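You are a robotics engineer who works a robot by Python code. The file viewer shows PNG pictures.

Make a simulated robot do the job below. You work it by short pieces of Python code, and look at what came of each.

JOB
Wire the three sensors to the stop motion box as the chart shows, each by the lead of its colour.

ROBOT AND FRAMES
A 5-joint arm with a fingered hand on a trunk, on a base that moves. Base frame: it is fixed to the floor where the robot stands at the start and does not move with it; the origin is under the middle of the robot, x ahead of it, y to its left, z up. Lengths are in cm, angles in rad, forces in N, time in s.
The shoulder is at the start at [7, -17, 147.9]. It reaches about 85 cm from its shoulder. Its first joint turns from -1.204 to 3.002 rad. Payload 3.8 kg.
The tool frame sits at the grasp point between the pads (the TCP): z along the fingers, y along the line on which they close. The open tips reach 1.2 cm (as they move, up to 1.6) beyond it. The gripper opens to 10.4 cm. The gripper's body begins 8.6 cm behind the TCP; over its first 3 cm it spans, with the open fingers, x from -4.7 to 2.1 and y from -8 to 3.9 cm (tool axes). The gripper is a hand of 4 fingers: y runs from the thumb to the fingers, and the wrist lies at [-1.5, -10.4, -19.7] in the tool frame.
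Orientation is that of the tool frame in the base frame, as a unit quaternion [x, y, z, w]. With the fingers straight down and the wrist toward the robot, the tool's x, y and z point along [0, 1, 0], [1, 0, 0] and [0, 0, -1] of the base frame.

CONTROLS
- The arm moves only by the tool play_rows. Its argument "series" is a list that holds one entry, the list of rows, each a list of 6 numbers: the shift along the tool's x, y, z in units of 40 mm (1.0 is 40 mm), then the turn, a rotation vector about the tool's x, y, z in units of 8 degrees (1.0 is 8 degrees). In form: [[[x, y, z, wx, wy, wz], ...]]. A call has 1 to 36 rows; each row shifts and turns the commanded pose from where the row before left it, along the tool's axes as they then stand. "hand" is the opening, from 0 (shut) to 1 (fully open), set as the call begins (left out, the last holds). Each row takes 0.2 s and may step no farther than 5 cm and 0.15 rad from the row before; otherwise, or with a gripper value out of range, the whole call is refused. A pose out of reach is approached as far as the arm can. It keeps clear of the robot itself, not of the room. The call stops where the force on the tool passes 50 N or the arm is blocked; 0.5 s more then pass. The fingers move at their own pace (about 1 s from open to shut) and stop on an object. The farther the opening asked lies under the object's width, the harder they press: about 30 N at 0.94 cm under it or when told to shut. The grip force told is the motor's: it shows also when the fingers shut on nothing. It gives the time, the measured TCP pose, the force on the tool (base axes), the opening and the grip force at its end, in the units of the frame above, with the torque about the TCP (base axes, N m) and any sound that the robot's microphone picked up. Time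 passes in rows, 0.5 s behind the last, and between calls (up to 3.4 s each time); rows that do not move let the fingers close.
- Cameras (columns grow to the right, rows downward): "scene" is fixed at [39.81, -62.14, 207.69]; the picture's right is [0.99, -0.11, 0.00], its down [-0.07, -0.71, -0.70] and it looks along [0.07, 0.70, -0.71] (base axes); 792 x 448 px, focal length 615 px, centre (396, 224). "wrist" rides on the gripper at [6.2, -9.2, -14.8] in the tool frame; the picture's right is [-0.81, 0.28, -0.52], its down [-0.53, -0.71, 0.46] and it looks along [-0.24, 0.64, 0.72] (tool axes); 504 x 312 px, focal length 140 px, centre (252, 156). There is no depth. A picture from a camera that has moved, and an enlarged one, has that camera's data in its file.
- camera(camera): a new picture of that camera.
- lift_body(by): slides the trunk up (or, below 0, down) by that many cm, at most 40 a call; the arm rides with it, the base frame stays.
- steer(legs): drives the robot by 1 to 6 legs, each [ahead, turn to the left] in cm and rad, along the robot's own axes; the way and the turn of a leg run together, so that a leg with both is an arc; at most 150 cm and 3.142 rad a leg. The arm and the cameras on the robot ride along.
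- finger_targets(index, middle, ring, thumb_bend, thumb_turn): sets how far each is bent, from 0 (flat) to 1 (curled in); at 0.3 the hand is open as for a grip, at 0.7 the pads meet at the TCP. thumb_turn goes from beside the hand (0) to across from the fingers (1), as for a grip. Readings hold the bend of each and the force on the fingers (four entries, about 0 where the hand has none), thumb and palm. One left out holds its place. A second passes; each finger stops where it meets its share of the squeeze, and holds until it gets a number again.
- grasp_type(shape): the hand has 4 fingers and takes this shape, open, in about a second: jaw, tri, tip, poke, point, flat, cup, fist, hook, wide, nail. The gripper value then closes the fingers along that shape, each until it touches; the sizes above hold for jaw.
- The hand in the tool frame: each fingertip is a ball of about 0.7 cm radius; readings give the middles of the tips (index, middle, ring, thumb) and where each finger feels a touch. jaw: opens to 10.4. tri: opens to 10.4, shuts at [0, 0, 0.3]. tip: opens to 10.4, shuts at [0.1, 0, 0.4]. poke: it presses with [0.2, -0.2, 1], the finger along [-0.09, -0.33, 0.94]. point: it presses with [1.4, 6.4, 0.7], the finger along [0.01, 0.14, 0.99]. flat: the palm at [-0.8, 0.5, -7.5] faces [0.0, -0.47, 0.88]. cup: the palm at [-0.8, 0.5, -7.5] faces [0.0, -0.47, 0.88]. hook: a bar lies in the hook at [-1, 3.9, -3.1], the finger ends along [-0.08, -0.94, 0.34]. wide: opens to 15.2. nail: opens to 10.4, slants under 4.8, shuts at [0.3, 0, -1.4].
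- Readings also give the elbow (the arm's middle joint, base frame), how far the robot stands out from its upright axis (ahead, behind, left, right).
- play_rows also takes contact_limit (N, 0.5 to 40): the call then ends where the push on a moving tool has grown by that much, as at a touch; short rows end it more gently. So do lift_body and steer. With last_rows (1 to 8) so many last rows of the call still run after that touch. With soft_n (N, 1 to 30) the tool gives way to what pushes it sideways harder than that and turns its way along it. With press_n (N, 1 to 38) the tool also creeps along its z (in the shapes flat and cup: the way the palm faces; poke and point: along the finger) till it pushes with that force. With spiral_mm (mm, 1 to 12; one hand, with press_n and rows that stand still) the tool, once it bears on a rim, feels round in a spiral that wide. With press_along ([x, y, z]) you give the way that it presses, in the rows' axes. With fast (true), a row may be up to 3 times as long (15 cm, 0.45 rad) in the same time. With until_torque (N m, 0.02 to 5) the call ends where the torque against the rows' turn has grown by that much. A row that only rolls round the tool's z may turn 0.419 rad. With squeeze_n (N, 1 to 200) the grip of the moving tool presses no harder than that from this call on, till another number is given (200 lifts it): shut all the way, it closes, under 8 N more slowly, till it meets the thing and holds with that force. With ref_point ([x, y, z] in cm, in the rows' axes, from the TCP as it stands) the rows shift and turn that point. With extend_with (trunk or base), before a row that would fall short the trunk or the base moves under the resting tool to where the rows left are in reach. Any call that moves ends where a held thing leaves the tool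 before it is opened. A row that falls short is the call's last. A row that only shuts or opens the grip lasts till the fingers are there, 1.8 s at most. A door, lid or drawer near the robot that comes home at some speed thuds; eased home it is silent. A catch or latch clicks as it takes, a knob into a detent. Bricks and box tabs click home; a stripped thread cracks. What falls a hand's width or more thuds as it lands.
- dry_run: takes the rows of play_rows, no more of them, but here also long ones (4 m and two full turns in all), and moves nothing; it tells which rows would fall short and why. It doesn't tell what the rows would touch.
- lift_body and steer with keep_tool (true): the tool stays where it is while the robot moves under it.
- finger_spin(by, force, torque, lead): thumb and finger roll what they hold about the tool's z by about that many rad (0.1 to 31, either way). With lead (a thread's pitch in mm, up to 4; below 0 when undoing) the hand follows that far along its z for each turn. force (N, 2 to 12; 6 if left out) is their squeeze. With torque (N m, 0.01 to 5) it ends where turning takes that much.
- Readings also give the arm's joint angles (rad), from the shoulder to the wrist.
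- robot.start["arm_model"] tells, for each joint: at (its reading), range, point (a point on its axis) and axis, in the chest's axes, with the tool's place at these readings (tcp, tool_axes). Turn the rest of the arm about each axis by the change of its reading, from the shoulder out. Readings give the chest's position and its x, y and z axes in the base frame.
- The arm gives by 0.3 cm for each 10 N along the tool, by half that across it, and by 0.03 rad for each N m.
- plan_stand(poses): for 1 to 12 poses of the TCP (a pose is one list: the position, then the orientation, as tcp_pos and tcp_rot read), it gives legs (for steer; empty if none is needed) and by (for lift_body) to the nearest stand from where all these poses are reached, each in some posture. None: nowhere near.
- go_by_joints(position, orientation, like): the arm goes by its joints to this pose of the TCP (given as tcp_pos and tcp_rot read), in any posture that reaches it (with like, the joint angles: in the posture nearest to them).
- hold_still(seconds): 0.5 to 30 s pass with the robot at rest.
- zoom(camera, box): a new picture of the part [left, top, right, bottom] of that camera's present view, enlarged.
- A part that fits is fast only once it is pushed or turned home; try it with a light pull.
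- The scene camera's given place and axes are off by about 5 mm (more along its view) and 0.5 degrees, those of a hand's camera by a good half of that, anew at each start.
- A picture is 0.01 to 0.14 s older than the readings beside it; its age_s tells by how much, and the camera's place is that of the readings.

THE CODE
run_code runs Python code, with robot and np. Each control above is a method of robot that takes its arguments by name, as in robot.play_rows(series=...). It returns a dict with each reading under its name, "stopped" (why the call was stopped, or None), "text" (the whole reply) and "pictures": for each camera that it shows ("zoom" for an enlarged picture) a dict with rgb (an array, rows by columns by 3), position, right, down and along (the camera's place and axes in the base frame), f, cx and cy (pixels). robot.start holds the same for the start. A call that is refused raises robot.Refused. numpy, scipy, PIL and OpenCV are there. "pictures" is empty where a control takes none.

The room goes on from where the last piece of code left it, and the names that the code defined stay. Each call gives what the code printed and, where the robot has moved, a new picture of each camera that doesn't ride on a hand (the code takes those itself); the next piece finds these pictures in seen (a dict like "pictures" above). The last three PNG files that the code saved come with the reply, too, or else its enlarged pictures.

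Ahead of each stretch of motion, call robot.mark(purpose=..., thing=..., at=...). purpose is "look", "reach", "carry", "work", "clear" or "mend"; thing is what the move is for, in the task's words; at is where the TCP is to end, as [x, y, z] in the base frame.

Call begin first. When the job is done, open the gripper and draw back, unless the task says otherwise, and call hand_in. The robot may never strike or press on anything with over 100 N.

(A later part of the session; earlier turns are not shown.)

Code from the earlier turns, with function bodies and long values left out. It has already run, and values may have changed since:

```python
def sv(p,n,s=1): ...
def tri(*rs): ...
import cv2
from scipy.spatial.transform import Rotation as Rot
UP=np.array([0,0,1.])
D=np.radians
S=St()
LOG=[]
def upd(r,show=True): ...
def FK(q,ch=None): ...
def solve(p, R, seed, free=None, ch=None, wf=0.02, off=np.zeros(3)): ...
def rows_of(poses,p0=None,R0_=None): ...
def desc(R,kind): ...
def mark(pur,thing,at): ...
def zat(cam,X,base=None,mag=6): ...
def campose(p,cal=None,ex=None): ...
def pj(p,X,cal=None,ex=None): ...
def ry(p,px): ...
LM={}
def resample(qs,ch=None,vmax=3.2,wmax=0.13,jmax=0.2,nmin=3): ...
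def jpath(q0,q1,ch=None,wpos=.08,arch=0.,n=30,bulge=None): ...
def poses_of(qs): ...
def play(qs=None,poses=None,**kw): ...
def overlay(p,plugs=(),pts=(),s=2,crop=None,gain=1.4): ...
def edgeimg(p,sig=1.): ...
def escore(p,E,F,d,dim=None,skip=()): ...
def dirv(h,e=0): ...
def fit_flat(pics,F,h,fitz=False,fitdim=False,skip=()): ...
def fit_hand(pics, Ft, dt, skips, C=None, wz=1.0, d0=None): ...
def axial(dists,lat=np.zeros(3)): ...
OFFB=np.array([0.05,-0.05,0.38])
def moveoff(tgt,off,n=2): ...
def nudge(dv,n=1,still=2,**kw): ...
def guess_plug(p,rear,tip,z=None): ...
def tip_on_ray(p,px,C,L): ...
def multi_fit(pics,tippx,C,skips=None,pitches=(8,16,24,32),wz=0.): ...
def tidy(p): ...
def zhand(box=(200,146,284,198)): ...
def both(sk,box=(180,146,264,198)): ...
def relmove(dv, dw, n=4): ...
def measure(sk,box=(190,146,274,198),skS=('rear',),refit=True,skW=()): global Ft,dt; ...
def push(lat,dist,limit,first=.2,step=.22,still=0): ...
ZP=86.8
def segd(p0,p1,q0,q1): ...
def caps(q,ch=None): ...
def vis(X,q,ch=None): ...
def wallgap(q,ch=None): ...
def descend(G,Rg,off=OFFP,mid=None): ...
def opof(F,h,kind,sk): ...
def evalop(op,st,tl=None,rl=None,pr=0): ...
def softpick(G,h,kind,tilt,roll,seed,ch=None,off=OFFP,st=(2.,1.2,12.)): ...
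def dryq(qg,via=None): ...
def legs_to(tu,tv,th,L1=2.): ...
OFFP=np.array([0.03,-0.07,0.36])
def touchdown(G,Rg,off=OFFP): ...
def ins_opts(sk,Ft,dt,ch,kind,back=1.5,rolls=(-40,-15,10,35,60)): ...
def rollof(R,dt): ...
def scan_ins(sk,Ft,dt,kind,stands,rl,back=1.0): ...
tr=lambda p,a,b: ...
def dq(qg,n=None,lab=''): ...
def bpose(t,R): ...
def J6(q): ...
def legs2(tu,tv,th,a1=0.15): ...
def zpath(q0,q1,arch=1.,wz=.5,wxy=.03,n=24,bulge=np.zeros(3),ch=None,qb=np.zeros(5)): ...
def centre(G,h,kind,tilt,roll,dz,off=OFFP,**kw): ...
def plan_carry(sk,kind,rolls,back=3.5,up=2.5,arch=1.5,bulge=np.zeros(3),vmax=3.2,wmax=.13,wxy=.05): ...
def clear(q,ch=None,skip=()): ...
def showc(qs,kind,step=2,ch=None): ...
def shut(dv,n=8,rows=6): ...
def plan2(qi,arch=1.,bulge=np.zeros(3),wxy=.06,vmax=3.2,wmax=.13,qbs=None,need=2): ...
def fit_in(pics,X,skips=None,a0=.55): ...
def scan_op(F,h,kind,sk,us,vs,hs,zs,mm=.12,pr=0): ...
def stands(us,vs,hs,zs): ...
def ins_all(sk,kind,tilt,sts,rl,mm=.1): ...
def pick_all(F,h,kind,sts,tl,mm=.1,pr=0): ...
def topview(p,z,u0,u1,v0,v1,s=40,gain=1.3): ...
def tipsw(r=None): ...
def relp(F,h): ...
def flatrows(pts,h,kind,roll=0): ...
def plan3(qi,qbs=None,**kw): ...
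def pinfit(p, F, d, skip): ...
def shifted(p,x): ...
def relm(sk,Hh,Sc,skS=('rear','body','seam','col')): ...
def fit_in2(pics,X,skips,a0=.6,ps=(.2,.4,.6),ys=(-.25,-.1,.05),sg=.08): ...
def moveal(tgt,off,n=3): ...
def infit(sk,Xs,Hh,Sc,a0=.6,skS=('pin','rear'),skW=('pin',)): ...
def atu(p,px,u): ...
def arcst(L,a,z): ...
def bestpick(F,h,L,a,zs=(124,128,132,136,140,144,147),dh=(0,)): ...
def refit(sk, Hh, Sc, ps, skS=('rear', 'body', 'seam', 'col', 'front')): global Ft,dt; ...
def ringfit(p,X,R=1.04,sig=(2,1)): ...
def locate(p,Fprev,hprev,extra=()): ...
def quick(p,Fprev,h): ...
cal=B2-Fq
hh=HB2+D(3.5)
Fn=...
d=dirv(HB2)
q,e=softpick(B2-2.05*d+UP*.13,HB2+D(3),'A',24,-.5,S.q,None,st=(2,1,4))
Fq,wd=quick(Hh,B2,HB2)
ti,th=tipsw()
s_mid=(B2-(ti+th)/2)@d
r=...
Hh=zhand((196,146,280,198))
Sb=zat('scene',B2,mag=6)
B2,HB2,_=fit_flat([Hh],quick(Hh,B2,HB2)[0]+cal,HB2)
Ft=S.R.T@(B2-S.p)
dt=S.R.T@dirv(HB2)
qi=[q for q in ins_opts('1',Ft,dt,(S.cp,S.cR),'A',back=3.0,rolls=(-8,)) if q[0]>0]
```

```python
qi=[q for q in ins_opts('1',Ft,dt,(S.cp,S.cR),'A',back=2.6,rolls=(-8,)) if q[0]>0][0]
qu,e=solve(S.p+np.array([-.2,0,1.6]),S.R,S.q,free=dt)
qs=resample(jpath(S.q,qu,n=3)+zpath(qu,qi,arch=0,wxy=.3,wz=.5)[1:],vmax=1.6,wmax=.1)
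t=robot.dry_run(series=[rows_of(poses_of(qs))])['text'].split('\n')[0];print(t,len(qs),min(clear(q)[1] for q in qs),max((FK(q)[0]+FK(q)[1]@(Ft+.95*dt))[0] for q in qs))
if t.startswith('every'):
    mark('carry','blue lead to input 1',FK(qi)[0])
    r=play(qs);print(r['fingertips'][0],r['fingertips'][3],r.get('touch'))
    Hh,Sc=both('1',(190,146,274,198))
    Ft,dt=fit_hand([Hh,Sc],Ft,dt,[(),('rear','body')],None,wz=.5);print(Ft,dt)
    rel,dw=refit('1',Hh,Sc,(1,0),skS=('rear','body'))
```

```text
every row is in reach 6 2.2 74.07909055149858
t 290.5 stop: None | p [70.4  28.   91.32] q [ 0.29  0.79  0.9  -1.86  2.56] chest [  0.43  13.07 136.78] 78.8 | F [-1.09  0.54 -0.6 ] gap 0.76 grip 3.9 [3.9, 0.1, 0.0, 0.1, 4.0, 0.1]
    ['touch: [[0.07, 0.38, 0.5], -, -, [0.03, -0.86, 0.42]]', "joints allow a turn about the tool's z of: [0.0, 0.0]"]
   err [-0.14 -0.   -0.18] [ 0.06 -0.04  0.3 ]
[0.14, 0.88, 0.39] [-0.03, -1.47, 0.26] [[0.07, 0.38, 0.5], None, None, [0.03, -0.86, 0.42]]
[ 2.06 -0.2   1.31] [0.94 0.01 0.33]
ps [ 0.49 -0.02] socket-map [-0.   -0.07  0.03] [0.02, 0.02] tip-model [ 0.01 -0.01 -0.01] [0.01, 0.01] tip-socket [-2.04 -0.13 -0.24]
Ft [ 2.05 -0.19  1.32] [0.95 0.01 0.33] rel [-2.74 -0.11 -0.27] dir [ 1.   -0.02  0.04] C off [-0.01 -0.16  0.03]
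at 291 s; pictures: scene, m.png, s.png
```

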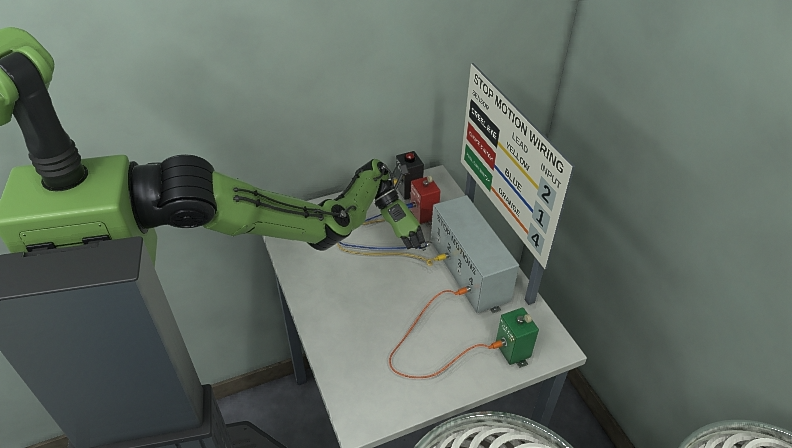

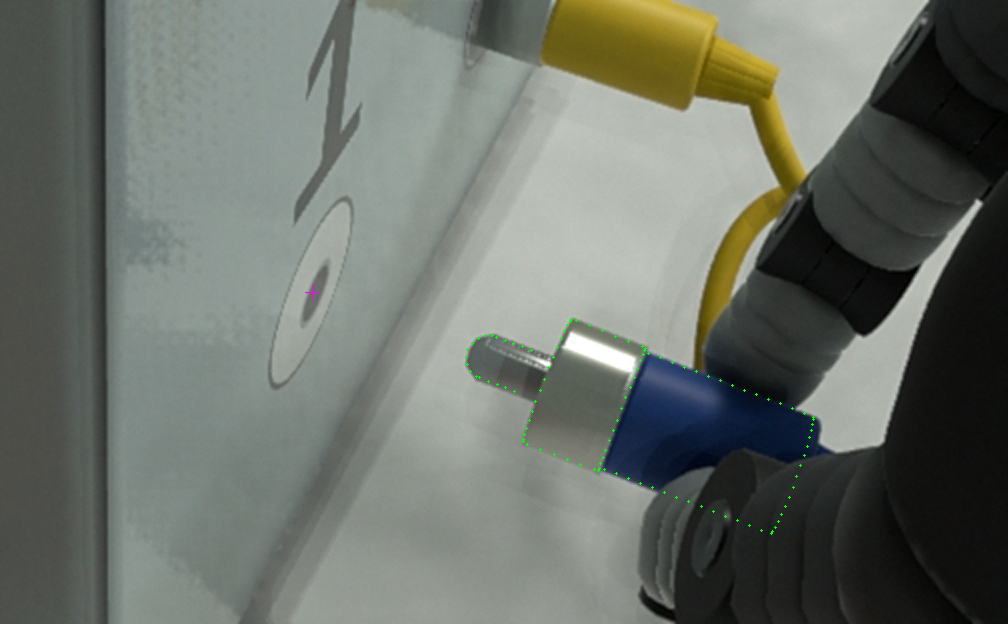

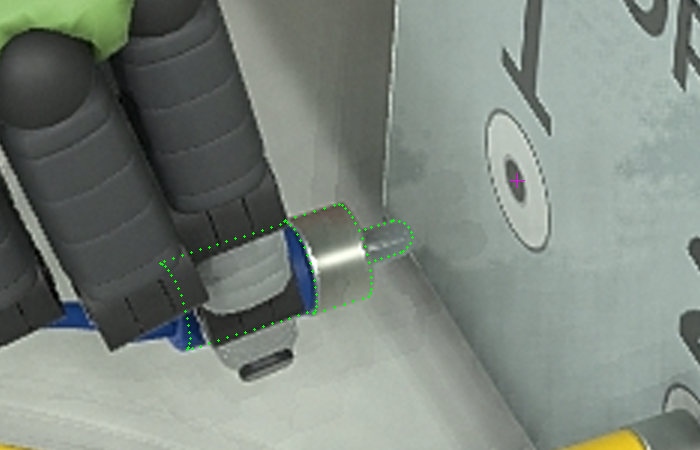

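```python
mark('work','blue plug into input 1',S.p+np.array([2.2,.1,.25]))
r=play(poses=relmove(np.array([-1.3,0,0])-rel,dw,n=3),contact_limit=4);print(r['fingertips'][0],r['fingertips'][3],r.get('touch'))
Hh,Sc=both('1',(190,146,274,198))
Ft,dt=fit_hand([Hh,Sc],Ft,dt,[(),('rear','body')],None,wz=.5);print(Ft,dt)
rel,dw=refit('1',Hh,Sc,(.5,0),skS=('rear','body'))
```

```text
t 291.8 stop: None | p [71.94 28.1  91.93] q [ 0.34  0.81  0.83 -1.81  2.48] chest [  0.42  13.11 136.78] 78.8 | F [-0.73  0.01 -0.1 ] gap 0.76 grip 4.3 [4.0, 0.1, 0.0, 0.0, 3.9, 0.0]
    ['touch: [[0.09, 0.42, 0.47], -, -, [-0.03, -0.9, 0.39]]', "joints allow a turn about the tool's z of: [0.0, -0.175]"]
   err [0.07 0.04 0.26] [ 0.04  0.04 -0.16]
[0.14, 0.88, 0.39] [-0.03, -1.47, 0.26] [[0.09, 0.42, 0.47], None, None, [-0.03, -0.9, 0.39]]
[ 2.05 -0.17  1.35] [ 0.95 -0.    0.31]
ps [ 0.71 -0.08] socket-map [-0.13  0.04 -0.1 ] [0.2, 0.2] tip-model [ 0.02 -0.01 -0.01] [0.02, 0.02] tip-socket [-0.41 -0.2   0.29]
Ft [ 2.05 -0.17  1.36] [ 0.95 -0.    0.31] rel [-1.11 -0.21  0.28] dir [1.   0.01 0.01] C off [-0.02 -0.25  0.07]
at 292 s; pictures: scene, m.png, s.png
```

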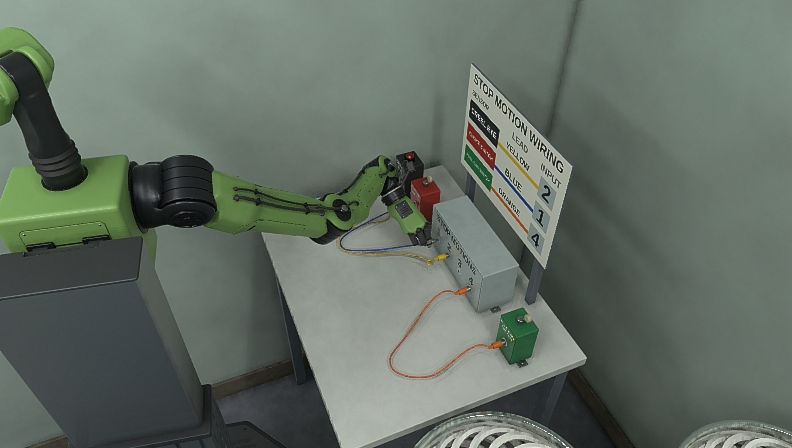

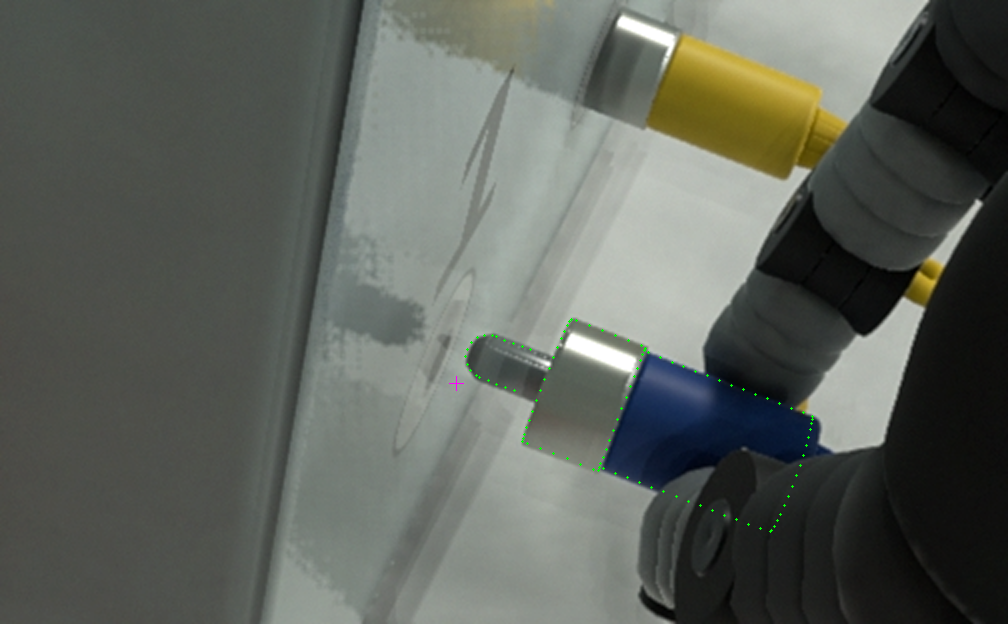

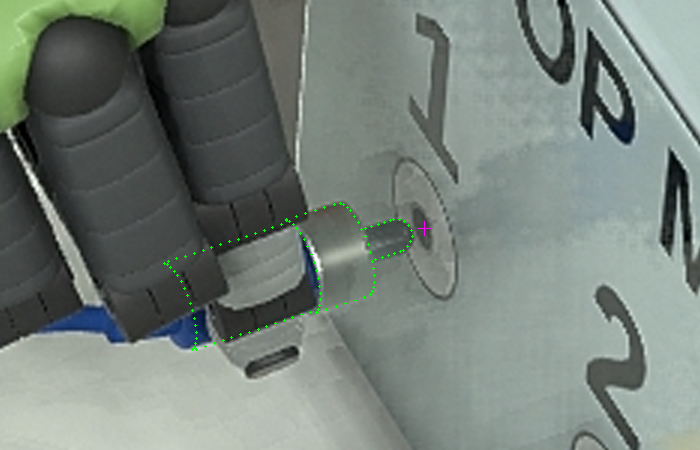

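```python
Fw=Hh['tp']+Hh['tR']@Ft;dw=Hh['tR']@dt;tip=Fw+.7*dw
a=np.linspace(0,2*np.pi,72,endpoint=False);c0=pj(Hh,LM['1']+np.stack([0*a,np.cos(a),np.sin(a)],1)*1.04);persp=pj(Hh,LM['1'])-(c0.max(0)+c0.min(0))/2;print(persp,(c0.max(0)-c0.min(0))*2)
cH=np.array([434.,362.5])/2+persp;cS,_=ringfit(Sc,LM['1'])
X,e=tri(ry(Hh,cH),ry(Sc,cS));T,e2=tri(ry(Hh,pj(Hh,tip)),ry(Sc,pj(Sc,tip)+[.7,-.08]));print(X-LM['1'],e,'tip-socket',T-X)
```

```text
[ 0.51 -0.36] [ 76.64 177.44]
[ 0.02 -0.01 -0.03] [0.03, 0.03] tip-socket [-0.55 -0.16  0.21]
at 292 s; pictures: none, as the robot has not moved
```

```python
P=[]
for s in (.02,.1,.35,.6,.85,1.1): P+=axial([s],lat=np.array([0,.16,-.2]))
r=play(poses=P,contact_limit=4)
print(r['fingertips'][0],r['fingertips'][3],r.get('touch'))
Hh,Sc=both('1',(190,146,274,198))
F_,d_=fit_hand([Hh,Sc],Ft,dt,[('pin',),('pin','rear','body')],None,wz=1);print(F_,d_)
Fw=Hh['tp']+Hh['tR']@F_;dw=Hh['tR']@d_;print(Fw-X,dw)
sv(overlay(Hh,[(Fw,dw)],s=2),'m1.png');sv(overlay(Sc,[(Fw,dw)],s=4,crop=(Fw,900,600)),'m2.png')
```

```text
t 293.8 stop: stopped in row 6: the force on the tool changed by as much as was asked; the commanded pose now lies on the row's line, as far along as the tool got | p [72.6  28.04 91.69] q [ 0.36  0.81  0.78 -1.77  2.48] chest [  0.37  13.08 136.78] 78.8 | F [-1.54 -0.26 -0.8 ] gap 0.66 grip 7.3 [6.9, 0.1, 0.1, 0.0, 6.9, 0.1]
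    ['touch: [[0.12, 0.45, 0.62], -, -, [-0.06, -0.89, 0.35]]', "joints allow a turn about the tool's z of: [0.0, -0.175]", "stopped in row 6: the force on the tool changed by as much as was asked; the commanded pose now lies on the row's line, as far along as the tool got"]
   err [-0.44 -0.2  -0.04] [-0.35 -0.08 -0.15]
[0.14, 0.88, 0.39] [-0.01, -1.4, 0.29] [[0.12, 0.45, 0.62], None, None, [-0.06, -0.89, 0.35]]
[ 1.86 -0.25  1.27] [ 0.95 -0.03  0.31]
[-0.79 -0.02  0.04] [1.   0.04 0.01]
at 294 s; pictures: scene, m1.png, m2.png
```

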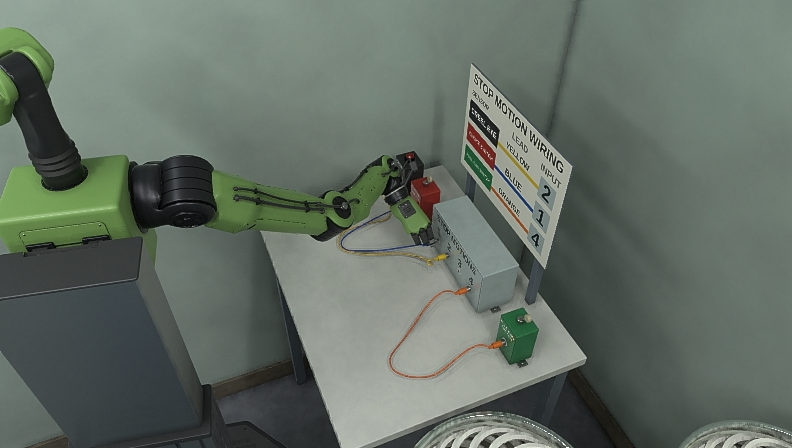

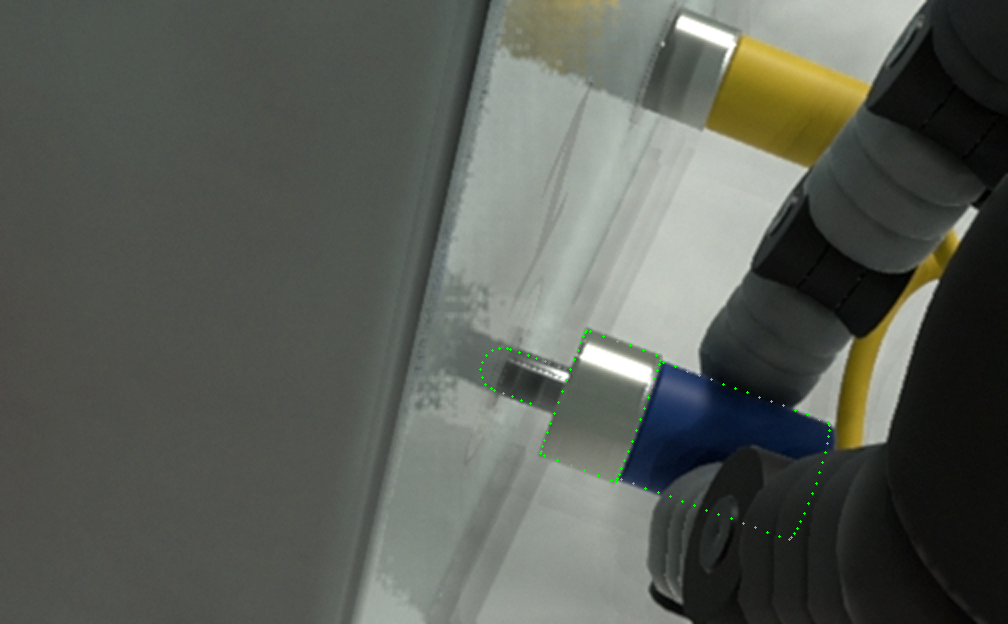

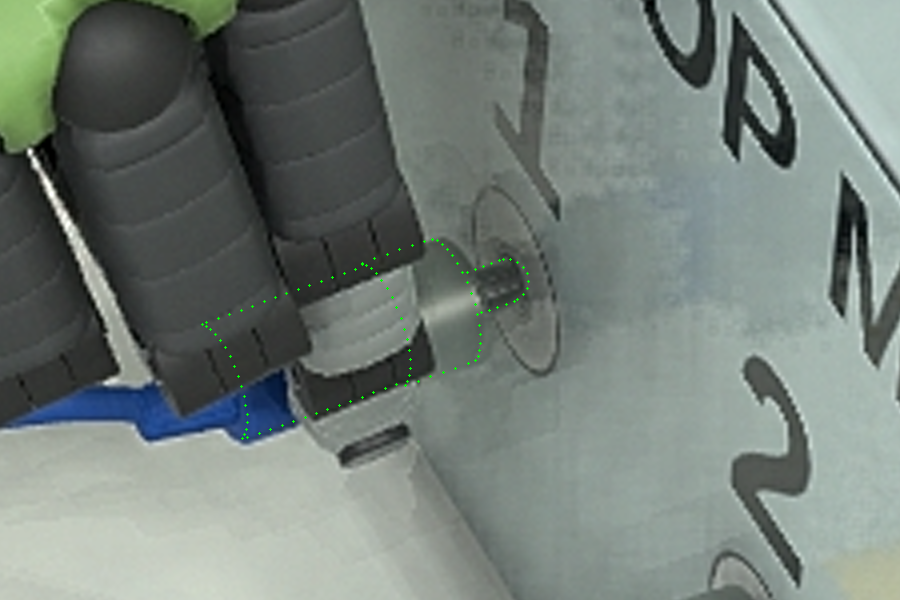

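```python
Xs=X+np.array([-.05,0,0])
dt=np.array([np.cos(D(20)),0,np.sin(D(20))])
P=[(S.p,S.R)]*2+moveal(Xs+np.array([-4.08,.05,-.45]),OFFB,3)
t=robot.dry_run(series=[rows_of(P)])['text'].split('\n')[0];print(t)
assert t.startswith('every')
r=play(poses=P,hand=0.25)
print([t-Xs for t in tipsw()],r.get('touch'))
Hh,Sc=both('1',(190,146,274,198))
def fast(Hh,Sc,a0=.68,p0=.1):
    cs_,xs=ringfit(Sc,Xs);Ss=shifted(Sc,np.clip(xs[:2],-2.5,2.5));print('ring',xs)
    Fw,dw=fit_in2([Hh,Ss],Xs,[('pin',),('pin','rear')],ps=(p0,),ys=(-.02,),a0=a0,sg=.07)
    sv(overlay(Hh,[(Fw,dw)],[Xs],s=2),'m1.png');sv(overlay(Ss,[(Fw,dw)],[Xs],s=4,crop=(Fw,900,600)),'m2.png');return Fw,dw
Fw,dw=fast(Hh,Sc)
B=Fw-3.42*dw;print('boot',B-Xs,'tips mid',sum(tipsw())/2-Xs,'boot in tool',S.R.T@(B-S.p))
```

```text
[ 0.32  0.79  0.84 -1.8   2.53] 0.0002235288750893958 (('ring', 'y2'), 2.6) -9.582821896219464
every row is in reach
t 296.1 stop: None | p [71.33 28.25 90.71] q [ 0.33  0.79  0.83 -1.8   2.52] chest [  0.42  13.1  136.78] 78.8 | F [ 0.06 -1.17  1.  ] gap 2.51 grip 0.1 [0.0, 0.0, 0.1, 0.0, 0.0, 0.1]
    ["joints allow a turn about the tool's z of: [0.0, 0.0]"]
   err [ 0.08 -0.04 -0.17] [ 0.23 -0.24  0.08]
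[array([-3.93, -2.13, -0.34]), array([-4.03,  2.15, -0.95])] None
ring [10.59 -2.51  1.04]
-546.6 [-0.84  0.15 -0.09] [ 0.99 -0.12  0.08] [ 0.85 -0.37  0.24  0.05 -0.02]
boot [-4.22  0.57 -0.35] tips mid [-3.98  0.01 -0.65] boot in tool [-0.03 -0.56 -0.03]
at 296 s; pictures: scene, m1.png, m2.png
```

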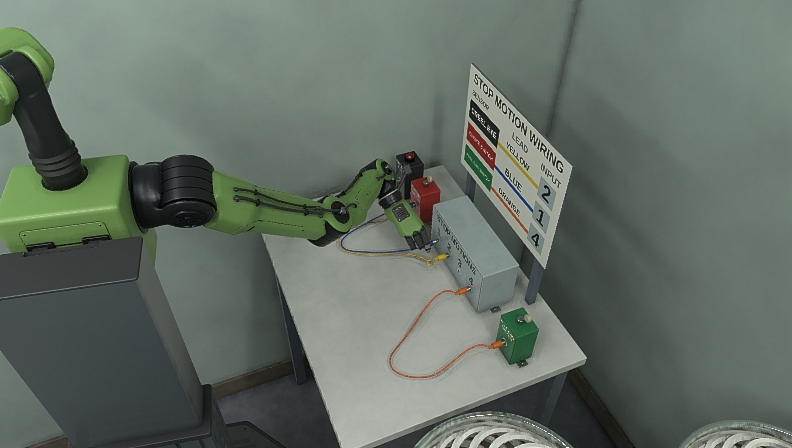

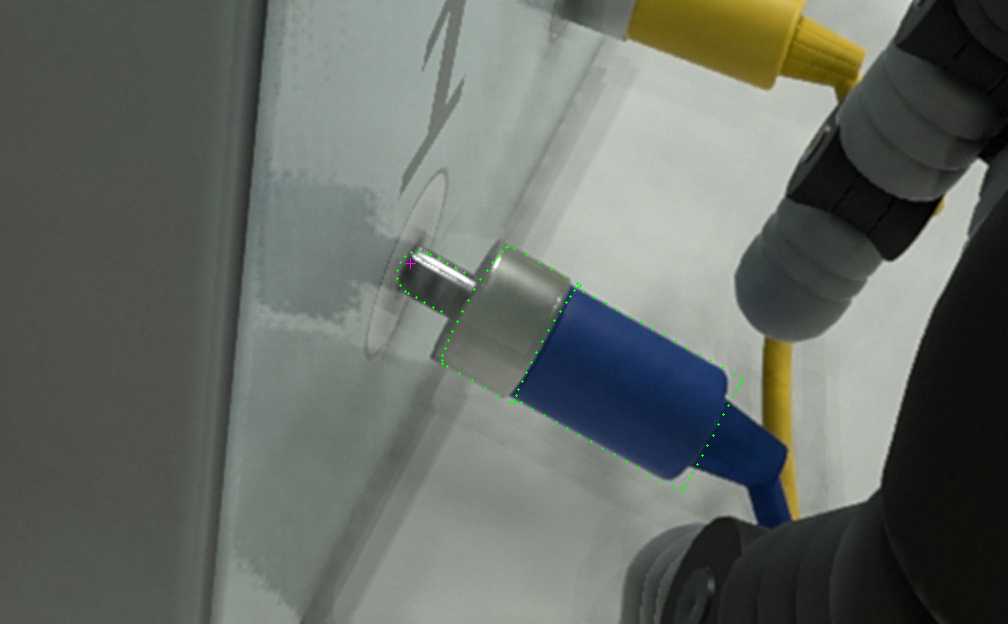

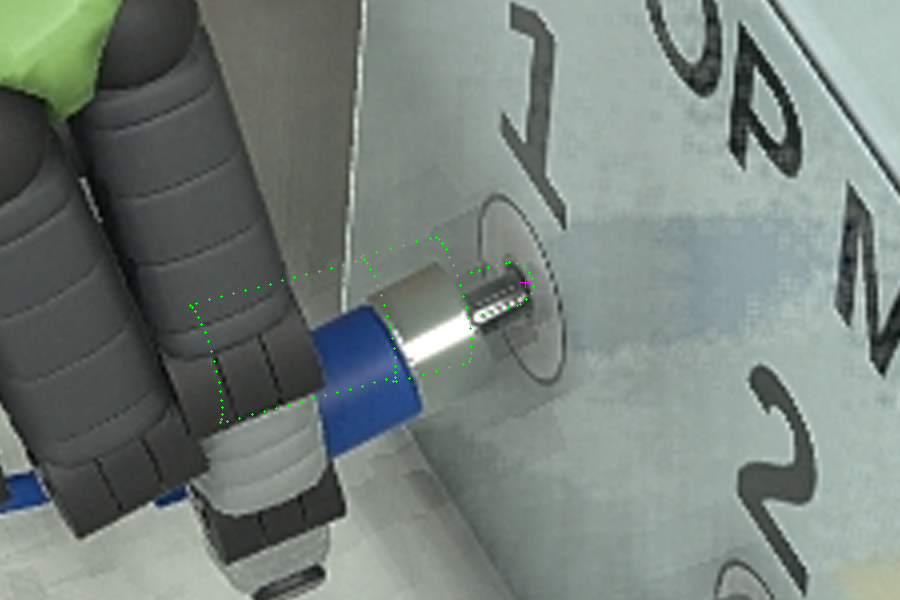

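```python
Ss=shifted(Sc,(1.25,-1.2));Hs=shifted(Hh,(-1.5,0))
Fw,dw=fit_in2([Hs,Ss],Xs,[('pin',),('pin','rear')],ps=(.2,.3,.4),ys=(-.05,.05),a0=.75,sg=.08)
sv(overlay(Hs,[(Fw,dw)],[Xs],s=2),'m1.png');sv(overlay(Ss,[(Fw,dw)],[Xs],s=4,crop=(Fw,900,600)),'m2.png')
B=Fw-3.42*dw;print('boot',B-Xs,'tips mid',sum(tipsw())/2-Xs,'boot in tool',S.R.T@(B-S.p))
```

```text
-652.2 [-0.73 -0.02 -0.25] [0.97 0.02 0.24] [ 0.75  0.05  0.74 -0.01 -0.07]
-652.2 [-0.73 -0.02 -0.25] [0.97 0.02 0.24] [ 0.75  0.05  0.74 -0.01 -0.07]
-652.2 [-0.73 -0.02 -0.25] [0.97 0.02 0.24] [ 0.75  0.05  0.74 -0.01 -0.07]
-652.2 [-0.73 -0.02 -0.25] [0.97 0.02 0.24] [ 0.75  0.05  0.74 -0.01 -0.07]
boot [-4.05 -0.08 -1.07] tips mid [-3.98  0.01 -0.65] boot in tool [-0.15 -0.03  0.8 ]
at 296 s; pictures: m1.png, m2.png
```

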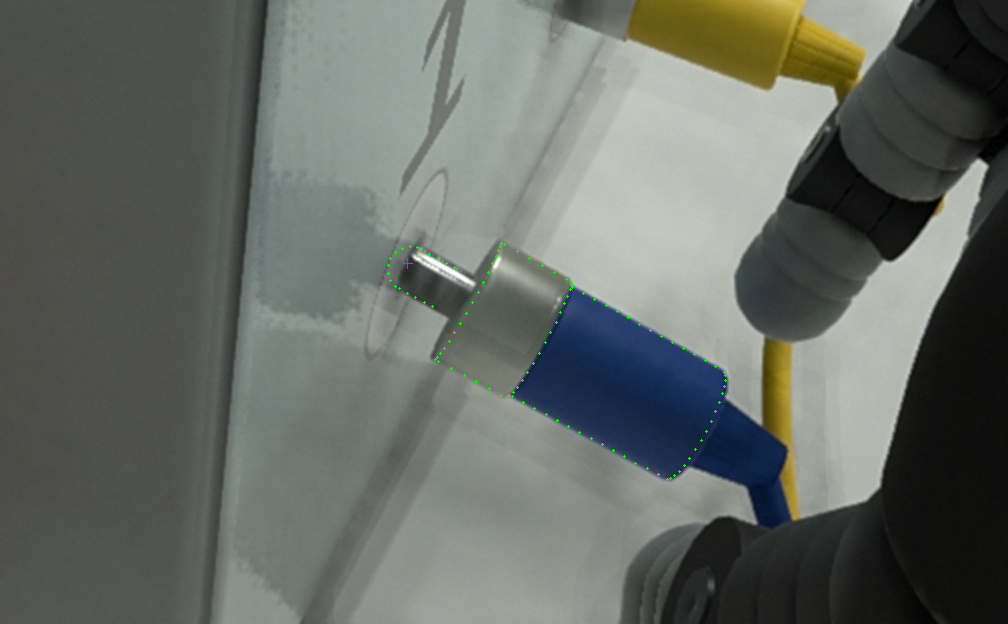

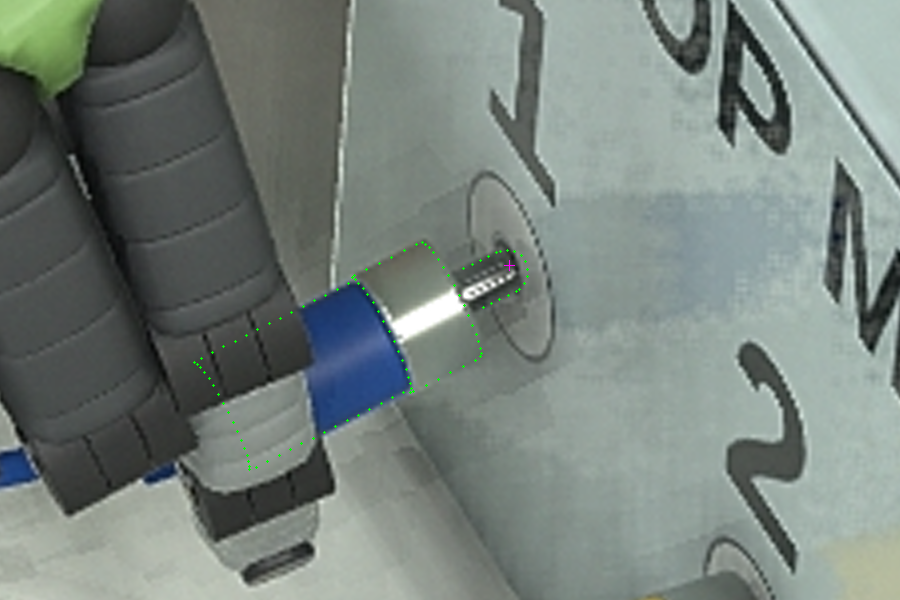

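```python
H2_,S2_=both('1',(190,146,274,198))
E=edgeimg(Hs,1);E2=edgeimg(H2_,1);s0=escore(Hs,E,Fw,dw,None,('pin',));H2s=shifted(H2_,(-1.5,0));s1=escore(H2s,E2,Fw,dw,None,('pin',));print(s0,s1)
if s1<.9*s0:
    Fw,dw=fit_in2([H2s,shifted(S2_,(1.25,-1.2))],Xs,[('pin',),('pin','rear')],ps=(.27,),ys=(.02,),a0=.75,sg=.08)
    s1=escore(H2s,E2,Fw,dw,None,('pin',));print('refit',s1);B=Fw-3.42*dw
if s1>.85*s0:
    tg=B+np.array([0.02,0,-.06])
    dv=tg-sum(tipsw())/2
    r=play(poses=moveoff(S.p+S.R@OFFB+dv,OFFB,1))
    dv=tg-sum(tipsw())/2;print('left',dv)
    r=shut(dv,12,4)
    print([t-Xs for t in tipsw()])
    if r.get('touch') and r['touch'][0] and r['touch'][3]:
        mid=sum(tipsw())/2-Xs;dv=np.array([-.02,.1-mid[1],-.12-mid[2]]);print('raise',dv)
        r=play(poses=moveoff(S.p+S.R@OFFB+dv,OFFB,3));print([t-Xs for t in tipsw()],r.get('touch'))
Hh,Sc=both('1',(190,146,274,198));Ss=shifted(Sc,(1.25,-1.2));Hs=shifted(Hh,(-1.5,0))
Fw,dw=fit_in2([Hs,Ss],Xs,[('pin',),('pin','rear')],ps=(0,.12,.25),ys=(0,),a0=.65,sg=.08)
sv(overlay(Hs,[(Fw,dw)],[Xs],s=2),'m1.png');sv(overlay(Ss,[(Fw,dw)],[Xs],s=4,crop=(Fw,900,600)),'m2.png')
print('boot',Fw-3.42*dw-Xs)
```

```text
390.8935248860939 386.9887060071983
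t 296.5 stop: None | p [71.13 28.03 90.2 ] q [ 0.32  0.78  0.82 -1.78  2.53] chest [  0.42  13.1  136.78] 78.8 | F [-0.05  0.54  0.6 ] gap 2.51 grip 0.0 [0.0, 0.0, 0.1, 0.0, 0.1, 0.0]
    ["joints allow a turn about the tool's z of: [0.0, 0.0]"]
   err [-0.15 -0.13 -0.02] [-0.01 -0.12  0.1 ]
left [0.15 0.13 0.02]
t 297.8 stop: None | p [71.14 28.16 90.33] q [ 0.33  0.78  0.82 -1.78  2.52] chest [  0.39  13.09 136.77] 78.8 | F [-2.66 -1.17  0.4 ] gap 0.09 grip 12.1 [6.0, 0.0, 0.0, 0.1, 2.7, 0.1]
    ['mean force: [-0.78, -0.83, -0.13]', 'touch: [[0.4, 0.28, 0.57], -, -, [0.12, -0.62, 0.51]]', "joints allow a turn about the tool's z of: [0.0, 0.0]"]
   err [-0.14  0.    0.11] [ 0.13  0.   -0.14]
[0.15, 0.8, 0.53] [0.0, -1.21, 0.35] [[0.4, 0.28, 0.57], None, None, [0.12, -0.62, 0.51]]
[array([-4.04, -0.93, -0.98]), array([-4.25,  1.07, -1.18])]
raise [-0.02  0.03  0.96]
t 298.9 stop: None | p [71.12 28.18 91.26] q [ 0.31  0.79  0.86 -1.83  2.52] chest [  0.23  13.01 136.65] 78.8 | F [-4.35 -1.91  0.  ] gap 0.0 grip 10.4 [12.7, 0.1, 0.1, 0.0, 7.0, 0.0]
    ['touch: [[0.45, 0.22, 0.58], -, -, [0.06, -0.48, 0.47]]', "joints allow a turn about the tool's z of: [0.175, 0.0]"]
   err [-0.01 -0.02 -0.03] [0.14 0.23 0.1 ]
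[array([-3.85, -0.62,  0.07]), array([-4.13,  0.81, -0.19])] [[0.45, 0.22, 0.58], None, None, [0.06, -0.48, 0.47]]
-668.1 [-0.63  0.01 -0.06] [ 0.99 -0.01  0.11] [ 0.63 -0.02  0.32  0.    0.01]
-667.8 [-0.62  0.01 -0.06] [ 0.99 -0.    0.1 ] [ 0.62 -0.01  0.31  0.01  0.  ]
-653.1 [-0.64  0.04 -0.13] [1.   0.   0.06] [ 0.64  0.01  0.19  0.04 -0.09]
boot [-4.03  0.03 -0.42]
at 299 s; pictures: scene, m1.png, m2.png
```

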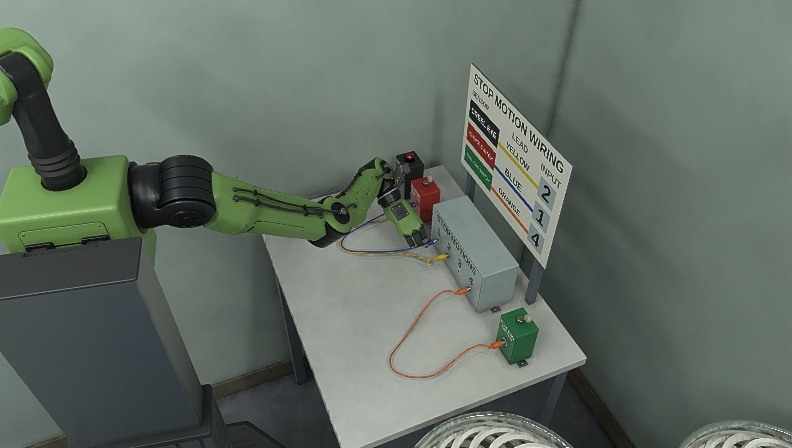

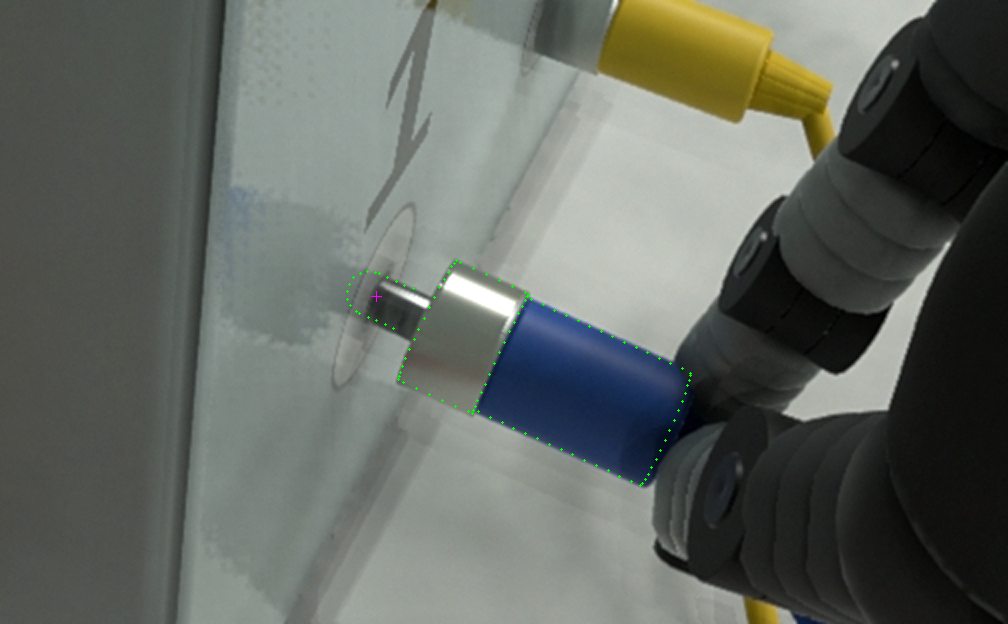

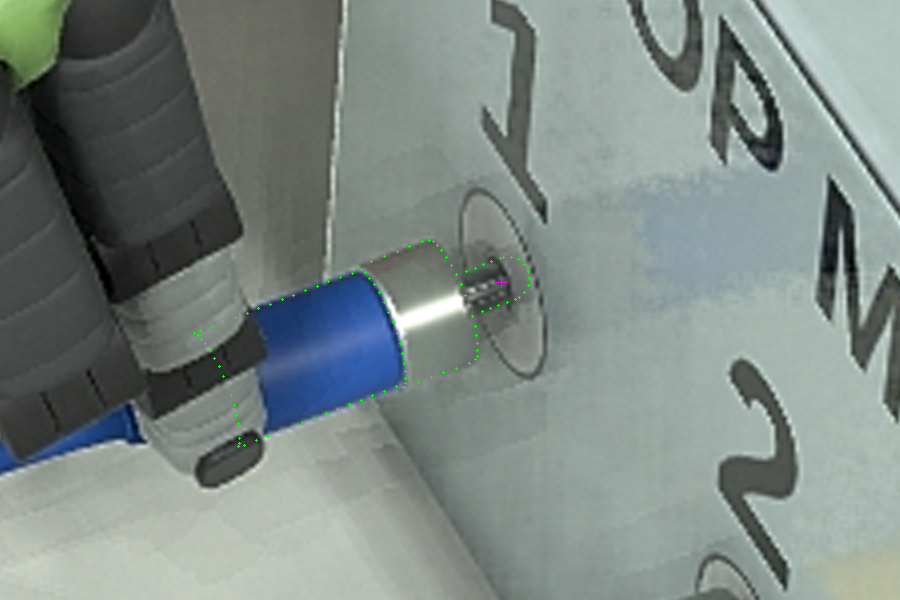

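```python
Ft=S.R.T@(Fw-S.p)
P=[]
for s,k in ((.0,.6),(.1,1),(.35,1),(.6,1),(.85,1),(1.1,1),(1.35,1),(1.6,1)): P+=axial([s],lat=np.array([0,0.15,.32])*k)
r=play(poses=P,contact_limit=13,hand=0.0,squeeze_n=20)
print([t-Xs for t in tipsw()],r.get('touch'))
if 'snap' in r['text']:
    r=nudge([S.F[0]/14-.28,0,0],n=2,still=2)
Hh,Sc=both('1',(190,146,274,198));Ss=shifted(Sc,(1.25,-1.2));Hs=shifted(Hh,(-1.5,0))
Fw,dw=fit_in2([Hs,Ss],Xs,[('pin',),('pin','rear')],ps=(0,.15),ys=(0,),a0=.1 if 'mean force' in r else .6,sg=.08)
sv(overlay(Hs,[(Fw,dw)],[Xs],s=2),'m1.png');sv(overlay(Ss,[],[Xs],s=4,crop=(Fw,900,600)),'m2.png')
print('boot',Fw-3.42*dw-Xs)
```

```text
t 301.1 stop: None | p [72.88 28.41 91.86] q [ 0.37  0.81  0.77 -1.76  2.49] chest [  0.2   13.   136.65] 78.8 | F [-3.29  0.17  5.2 ] gap 0.0 grip 5.2 [0.0, 0.1, 0.0, 0.0, 0.0, 0.1]
    ["joints allow a turn about the tool's z of: [0.349, 0.0]"]
   err [0.17 0.09 0.28] [ 0.11 -0.34  0.08]
[array([-2.21,  0.17,  0.62]), array([-3.01,  0.61,  0.39])] None
-548.9 [-0.65 -0.03 -0.15] [ 0.96 -0.02  0.26] [ 0.67 -0.06  0.82 -0.04  0.03]
-493.1 [-0.7   0.05 -0.07] [ 0.98 -0.09  0.15] [ 0.71 -0.27  0.47 -0.01  0.04]
boot [-3.95  0.04 -1.05]
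at 301 s; pictures: scene, m1.png, m2.png
```

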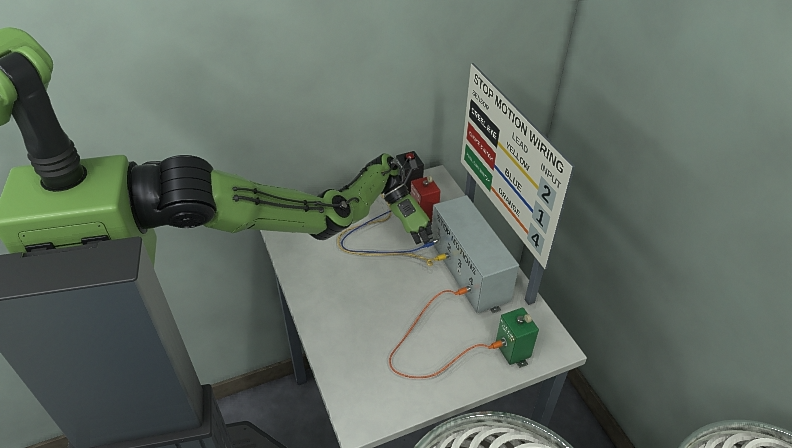

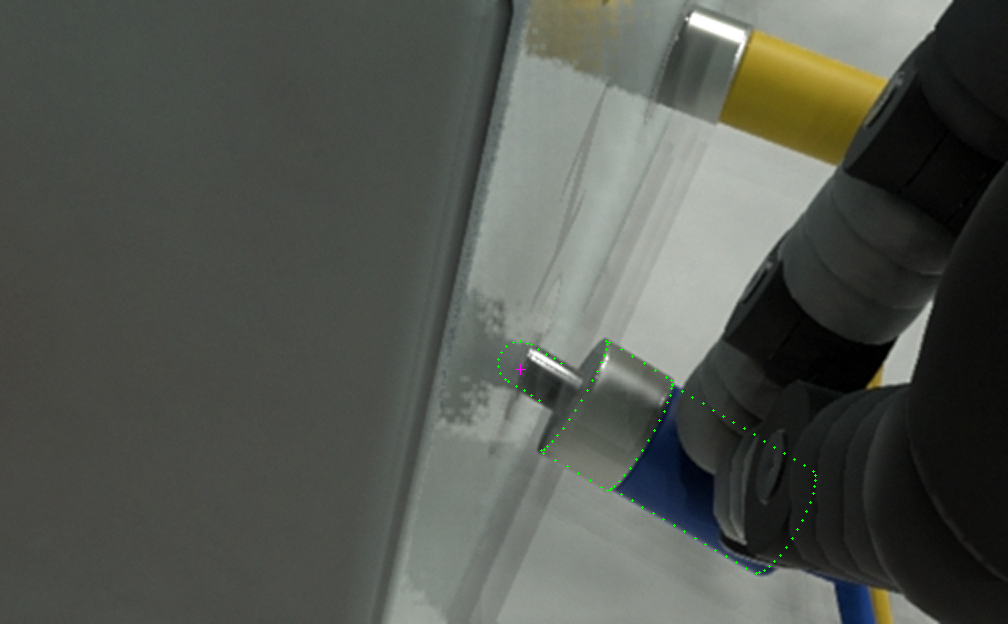

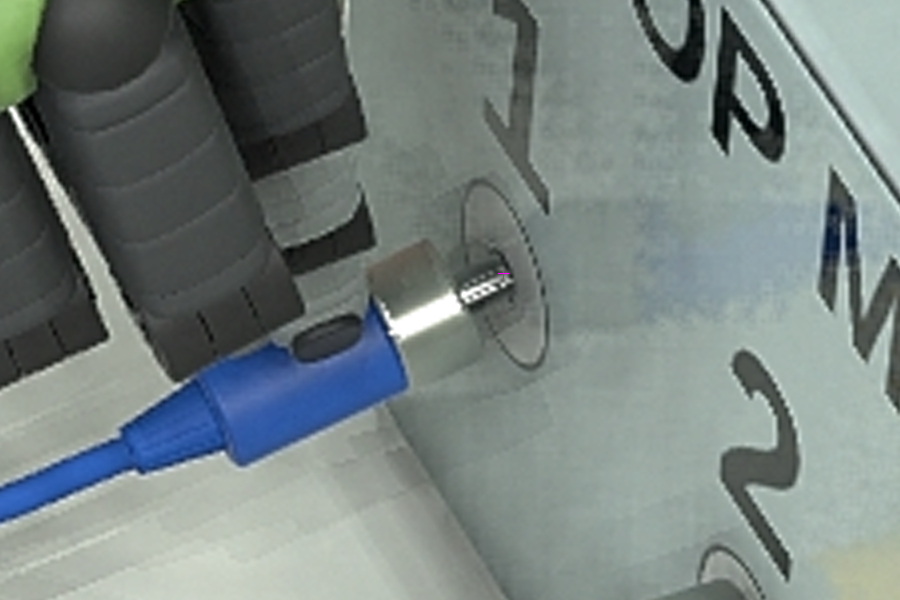

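```python
mark('mend','blue plug hanging in input 1',Xs+np.array([-4.1,0,-.9]))
P=[(S.p,S.R)]*3+moveal(Xs+np.array([-4.0,.0,-1.2]),OFFB,3)
t=robot.dry_run(series=[rows_of(P)])['text'].split('\n')[0];print(t)
assert t.startswith('every')
r=play(poses=P,hand=0.25)
print([t-Xs for t in tipsw()],r.get('touch'))
def fit1(ps=(.1,.25),a0=.68):
    global Hh,Sc
    Hh,Sc=both('1',(190,146,274,198));Ss=shifted(Sc,(1.25,-1.2));Hs=shifted(Hh,(-1.5,0))
    Fw,dw=fit_in2([Hs,Ss],Xs,[('pin',),('pin','rear')],ps=ps,ys=(0,),a0=a0,sg=.08)
    sv(overlay(Hs,[(Fw,dw)],[Xs],s=2),'m1.png');sv(overlay(Ss,[(Fw,dw)],[Xs],s=4,crop=(Fw,900,600)),'m2.png')
    B=Fw-3.42*dw;print('boot',B-Xs,'tips mid',sum(tipsw())/2-Xs,'boot in tool',S.R.T@(B-S.p));return Fw,dw,B
Fw,dw,B=fit1()
```

```text
[ 0.33  0.78  0.81 -1.77  2.53] 0.00023625670651759414 (('ring', 'y2'), 2.5) -8.813902896586807
would fall short: row 5 (row 5: the arm can't take that pose from this posture; short by 0.9 cm and 0.017 rad; no clear posture reaches the last pose from here; with extend_with the robot looks for a place from which the rows are in reach)
Traceback (most recent call last):
  File "code188", line 4, in <module>
    assert t.startswith('every')
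           ~~~~~~~~~~~~^^^^^^^^^
AssertionError
at 301 s; pictures: scene
```

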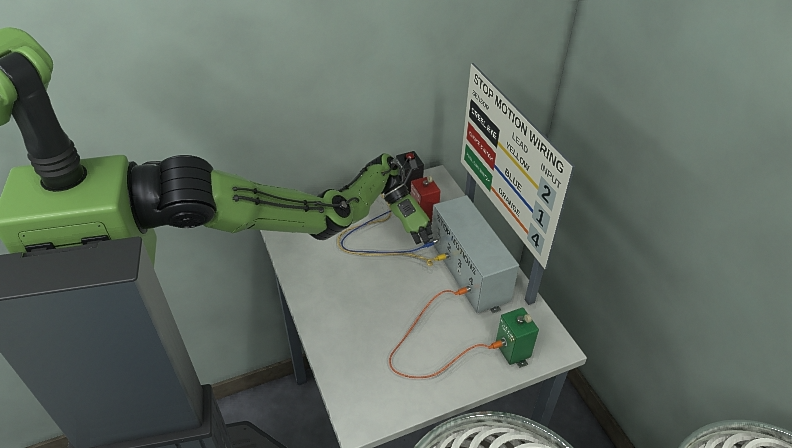

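```python
pc=S.p-np.array([.17,.09,.28]);Rc=S.R@Rot.from_rotvec(-D(np.array([.11,-.34,.08]))).as_matrix()
good=None
for n in (3,4,2):
  for tl in (20,21.5,18.5):
    dt=np.array([np.cos(D(tl)),0,np.sin(D(tl))])
    Pm=moveal(Xs+np.array([-4.0,.0,-1.2]),OFFB,n)
    for nm,rows in (('meas',rows_of([(S.p,S.R)]*3+Pm)),('cmd',rows_of([(pc,Rc)]*3+Pm,pc,Rc))):
        t=robot.dry_run(series=[rows])['text'].split('\n')[0];print(n,tl,nm,t[:110])
        if t.startswith('every') and good is None: good=(rows,tl,nm,Pm)
  if good: break
```

```text
[ 0.33  0.78  0.81 -1.77  2.53] 0.00023625670651759414 (('ring', 'y2'), 2.5) -8.813902896586807
3 20 meas would fall short: row 5 (row 5: the arm can't take that pose from this posture; short by 0.9 cm and 0.017 rad;
3 20 cmd every row is in reach
[ 0.3   0.78  0.84 -1.77  2.56] 0.00016386666371865982 (('ring', 'y2'), 2.5) -8.543362433535599
3 21.5 meas would fall short: row 5 (row 5: the arm can't take that pose from this posture; short by 0.9 cm and 0.017 rad;
3 21.5 cmd every row is in reach
[ 0.35  0.78  0.77 -1.77  2.5 ] 0.00029636783997626716 (('ring', 'y2'), 2.5) -9.009649014672268
3 18.5 meas would fall short: row 5 (row 5: the arm can't take that pose from this posture; short by 0.9 cm and 0.017 rad;
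3 18.5 cmd every row is in reach
at 301 s; pictures: scene
```

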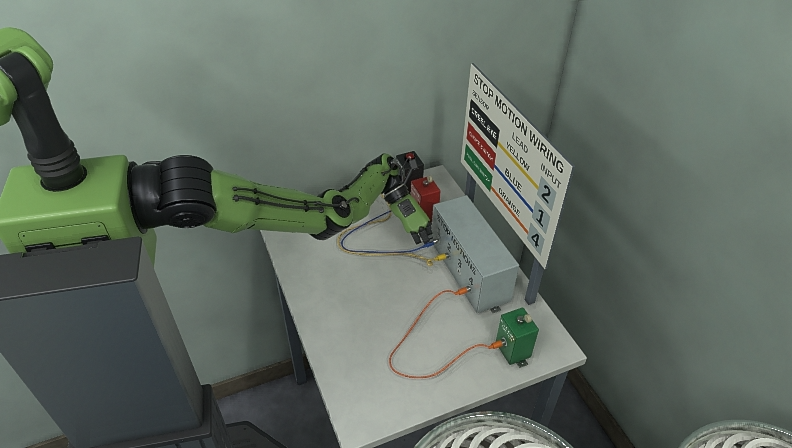

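```python
dt=np.array([np.cos(D(20)),0,np.sin(D(20))])
r=upd(robot.play_rows(series=[good[0]],hand=0.25))
print([t-Xs for t in tipsw()],r.get('touch'))
def fit1(ps=(.1,.25),a0=.68):
    global Hh,Sc
    Hh,Sc=both('1',(190,146,274,198));Ss=shifted(Sc,(1.25,-1.2));Hs=shifted(Hh,(-1.5,0))
    Fw,dw=fit_in2([Hs,Ss],Xs,[('pin',),('pin','rear')],ps=ps,ys=(0,),a0=a0,sg=.08)
    sv(overlay(Hs,[(Fw,dw)],[Xs],s=2),'m1.png');sv(overlay(Ss,[(Fw,dw)],[Xs],s=4,crop=(Fw,900,600)),'m2.png')
    B=Fw-3.42*dw;print('boot',B-Xs,'tips mid',sum(tipsw())/2-Xs,'boot in tool',S.R.T@(B-S.p));return Fw,dw,B
Fw,dw,B=fit1()
```

```text
t 304.4 stop: None | p [71.51 28.2  90.29] q [ 0.33  0.78  0.81 -1.77  2.53] chest [  0.29  13.07 136.84] 78.8 | F [0.44 0.07 0.5 ] gap 2.52 grip 0.1 [0.0, 0.0, 0.0, 0.0, 0.1, 0.1]
    ["joints allow a turn about the tool's z of: [0.175, 0.0]"]
[array([-3.86, -2.05, -0.72]), array([-3.86,  2.04, -1.26])] None
-675.1 [-0.69  0.   -0.11] [ 0.99 -0.02  0.17] [ 0.7  -0.06  0.5  -0.01  0.01]
-672.5 [-0.7  -0.01 -0.13] [ 0.99 -0.03  0.15] [ 0.71 -0.09  0.46 -0.03 -0.02]
boot [-4.07  0.07 -0.67] tips mid [-3.86 -0.01 -0.99] boot in tool [-0.05 -0.09 -0.06]
at 304 s; pictures: scene, m1.png, m2.png
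```

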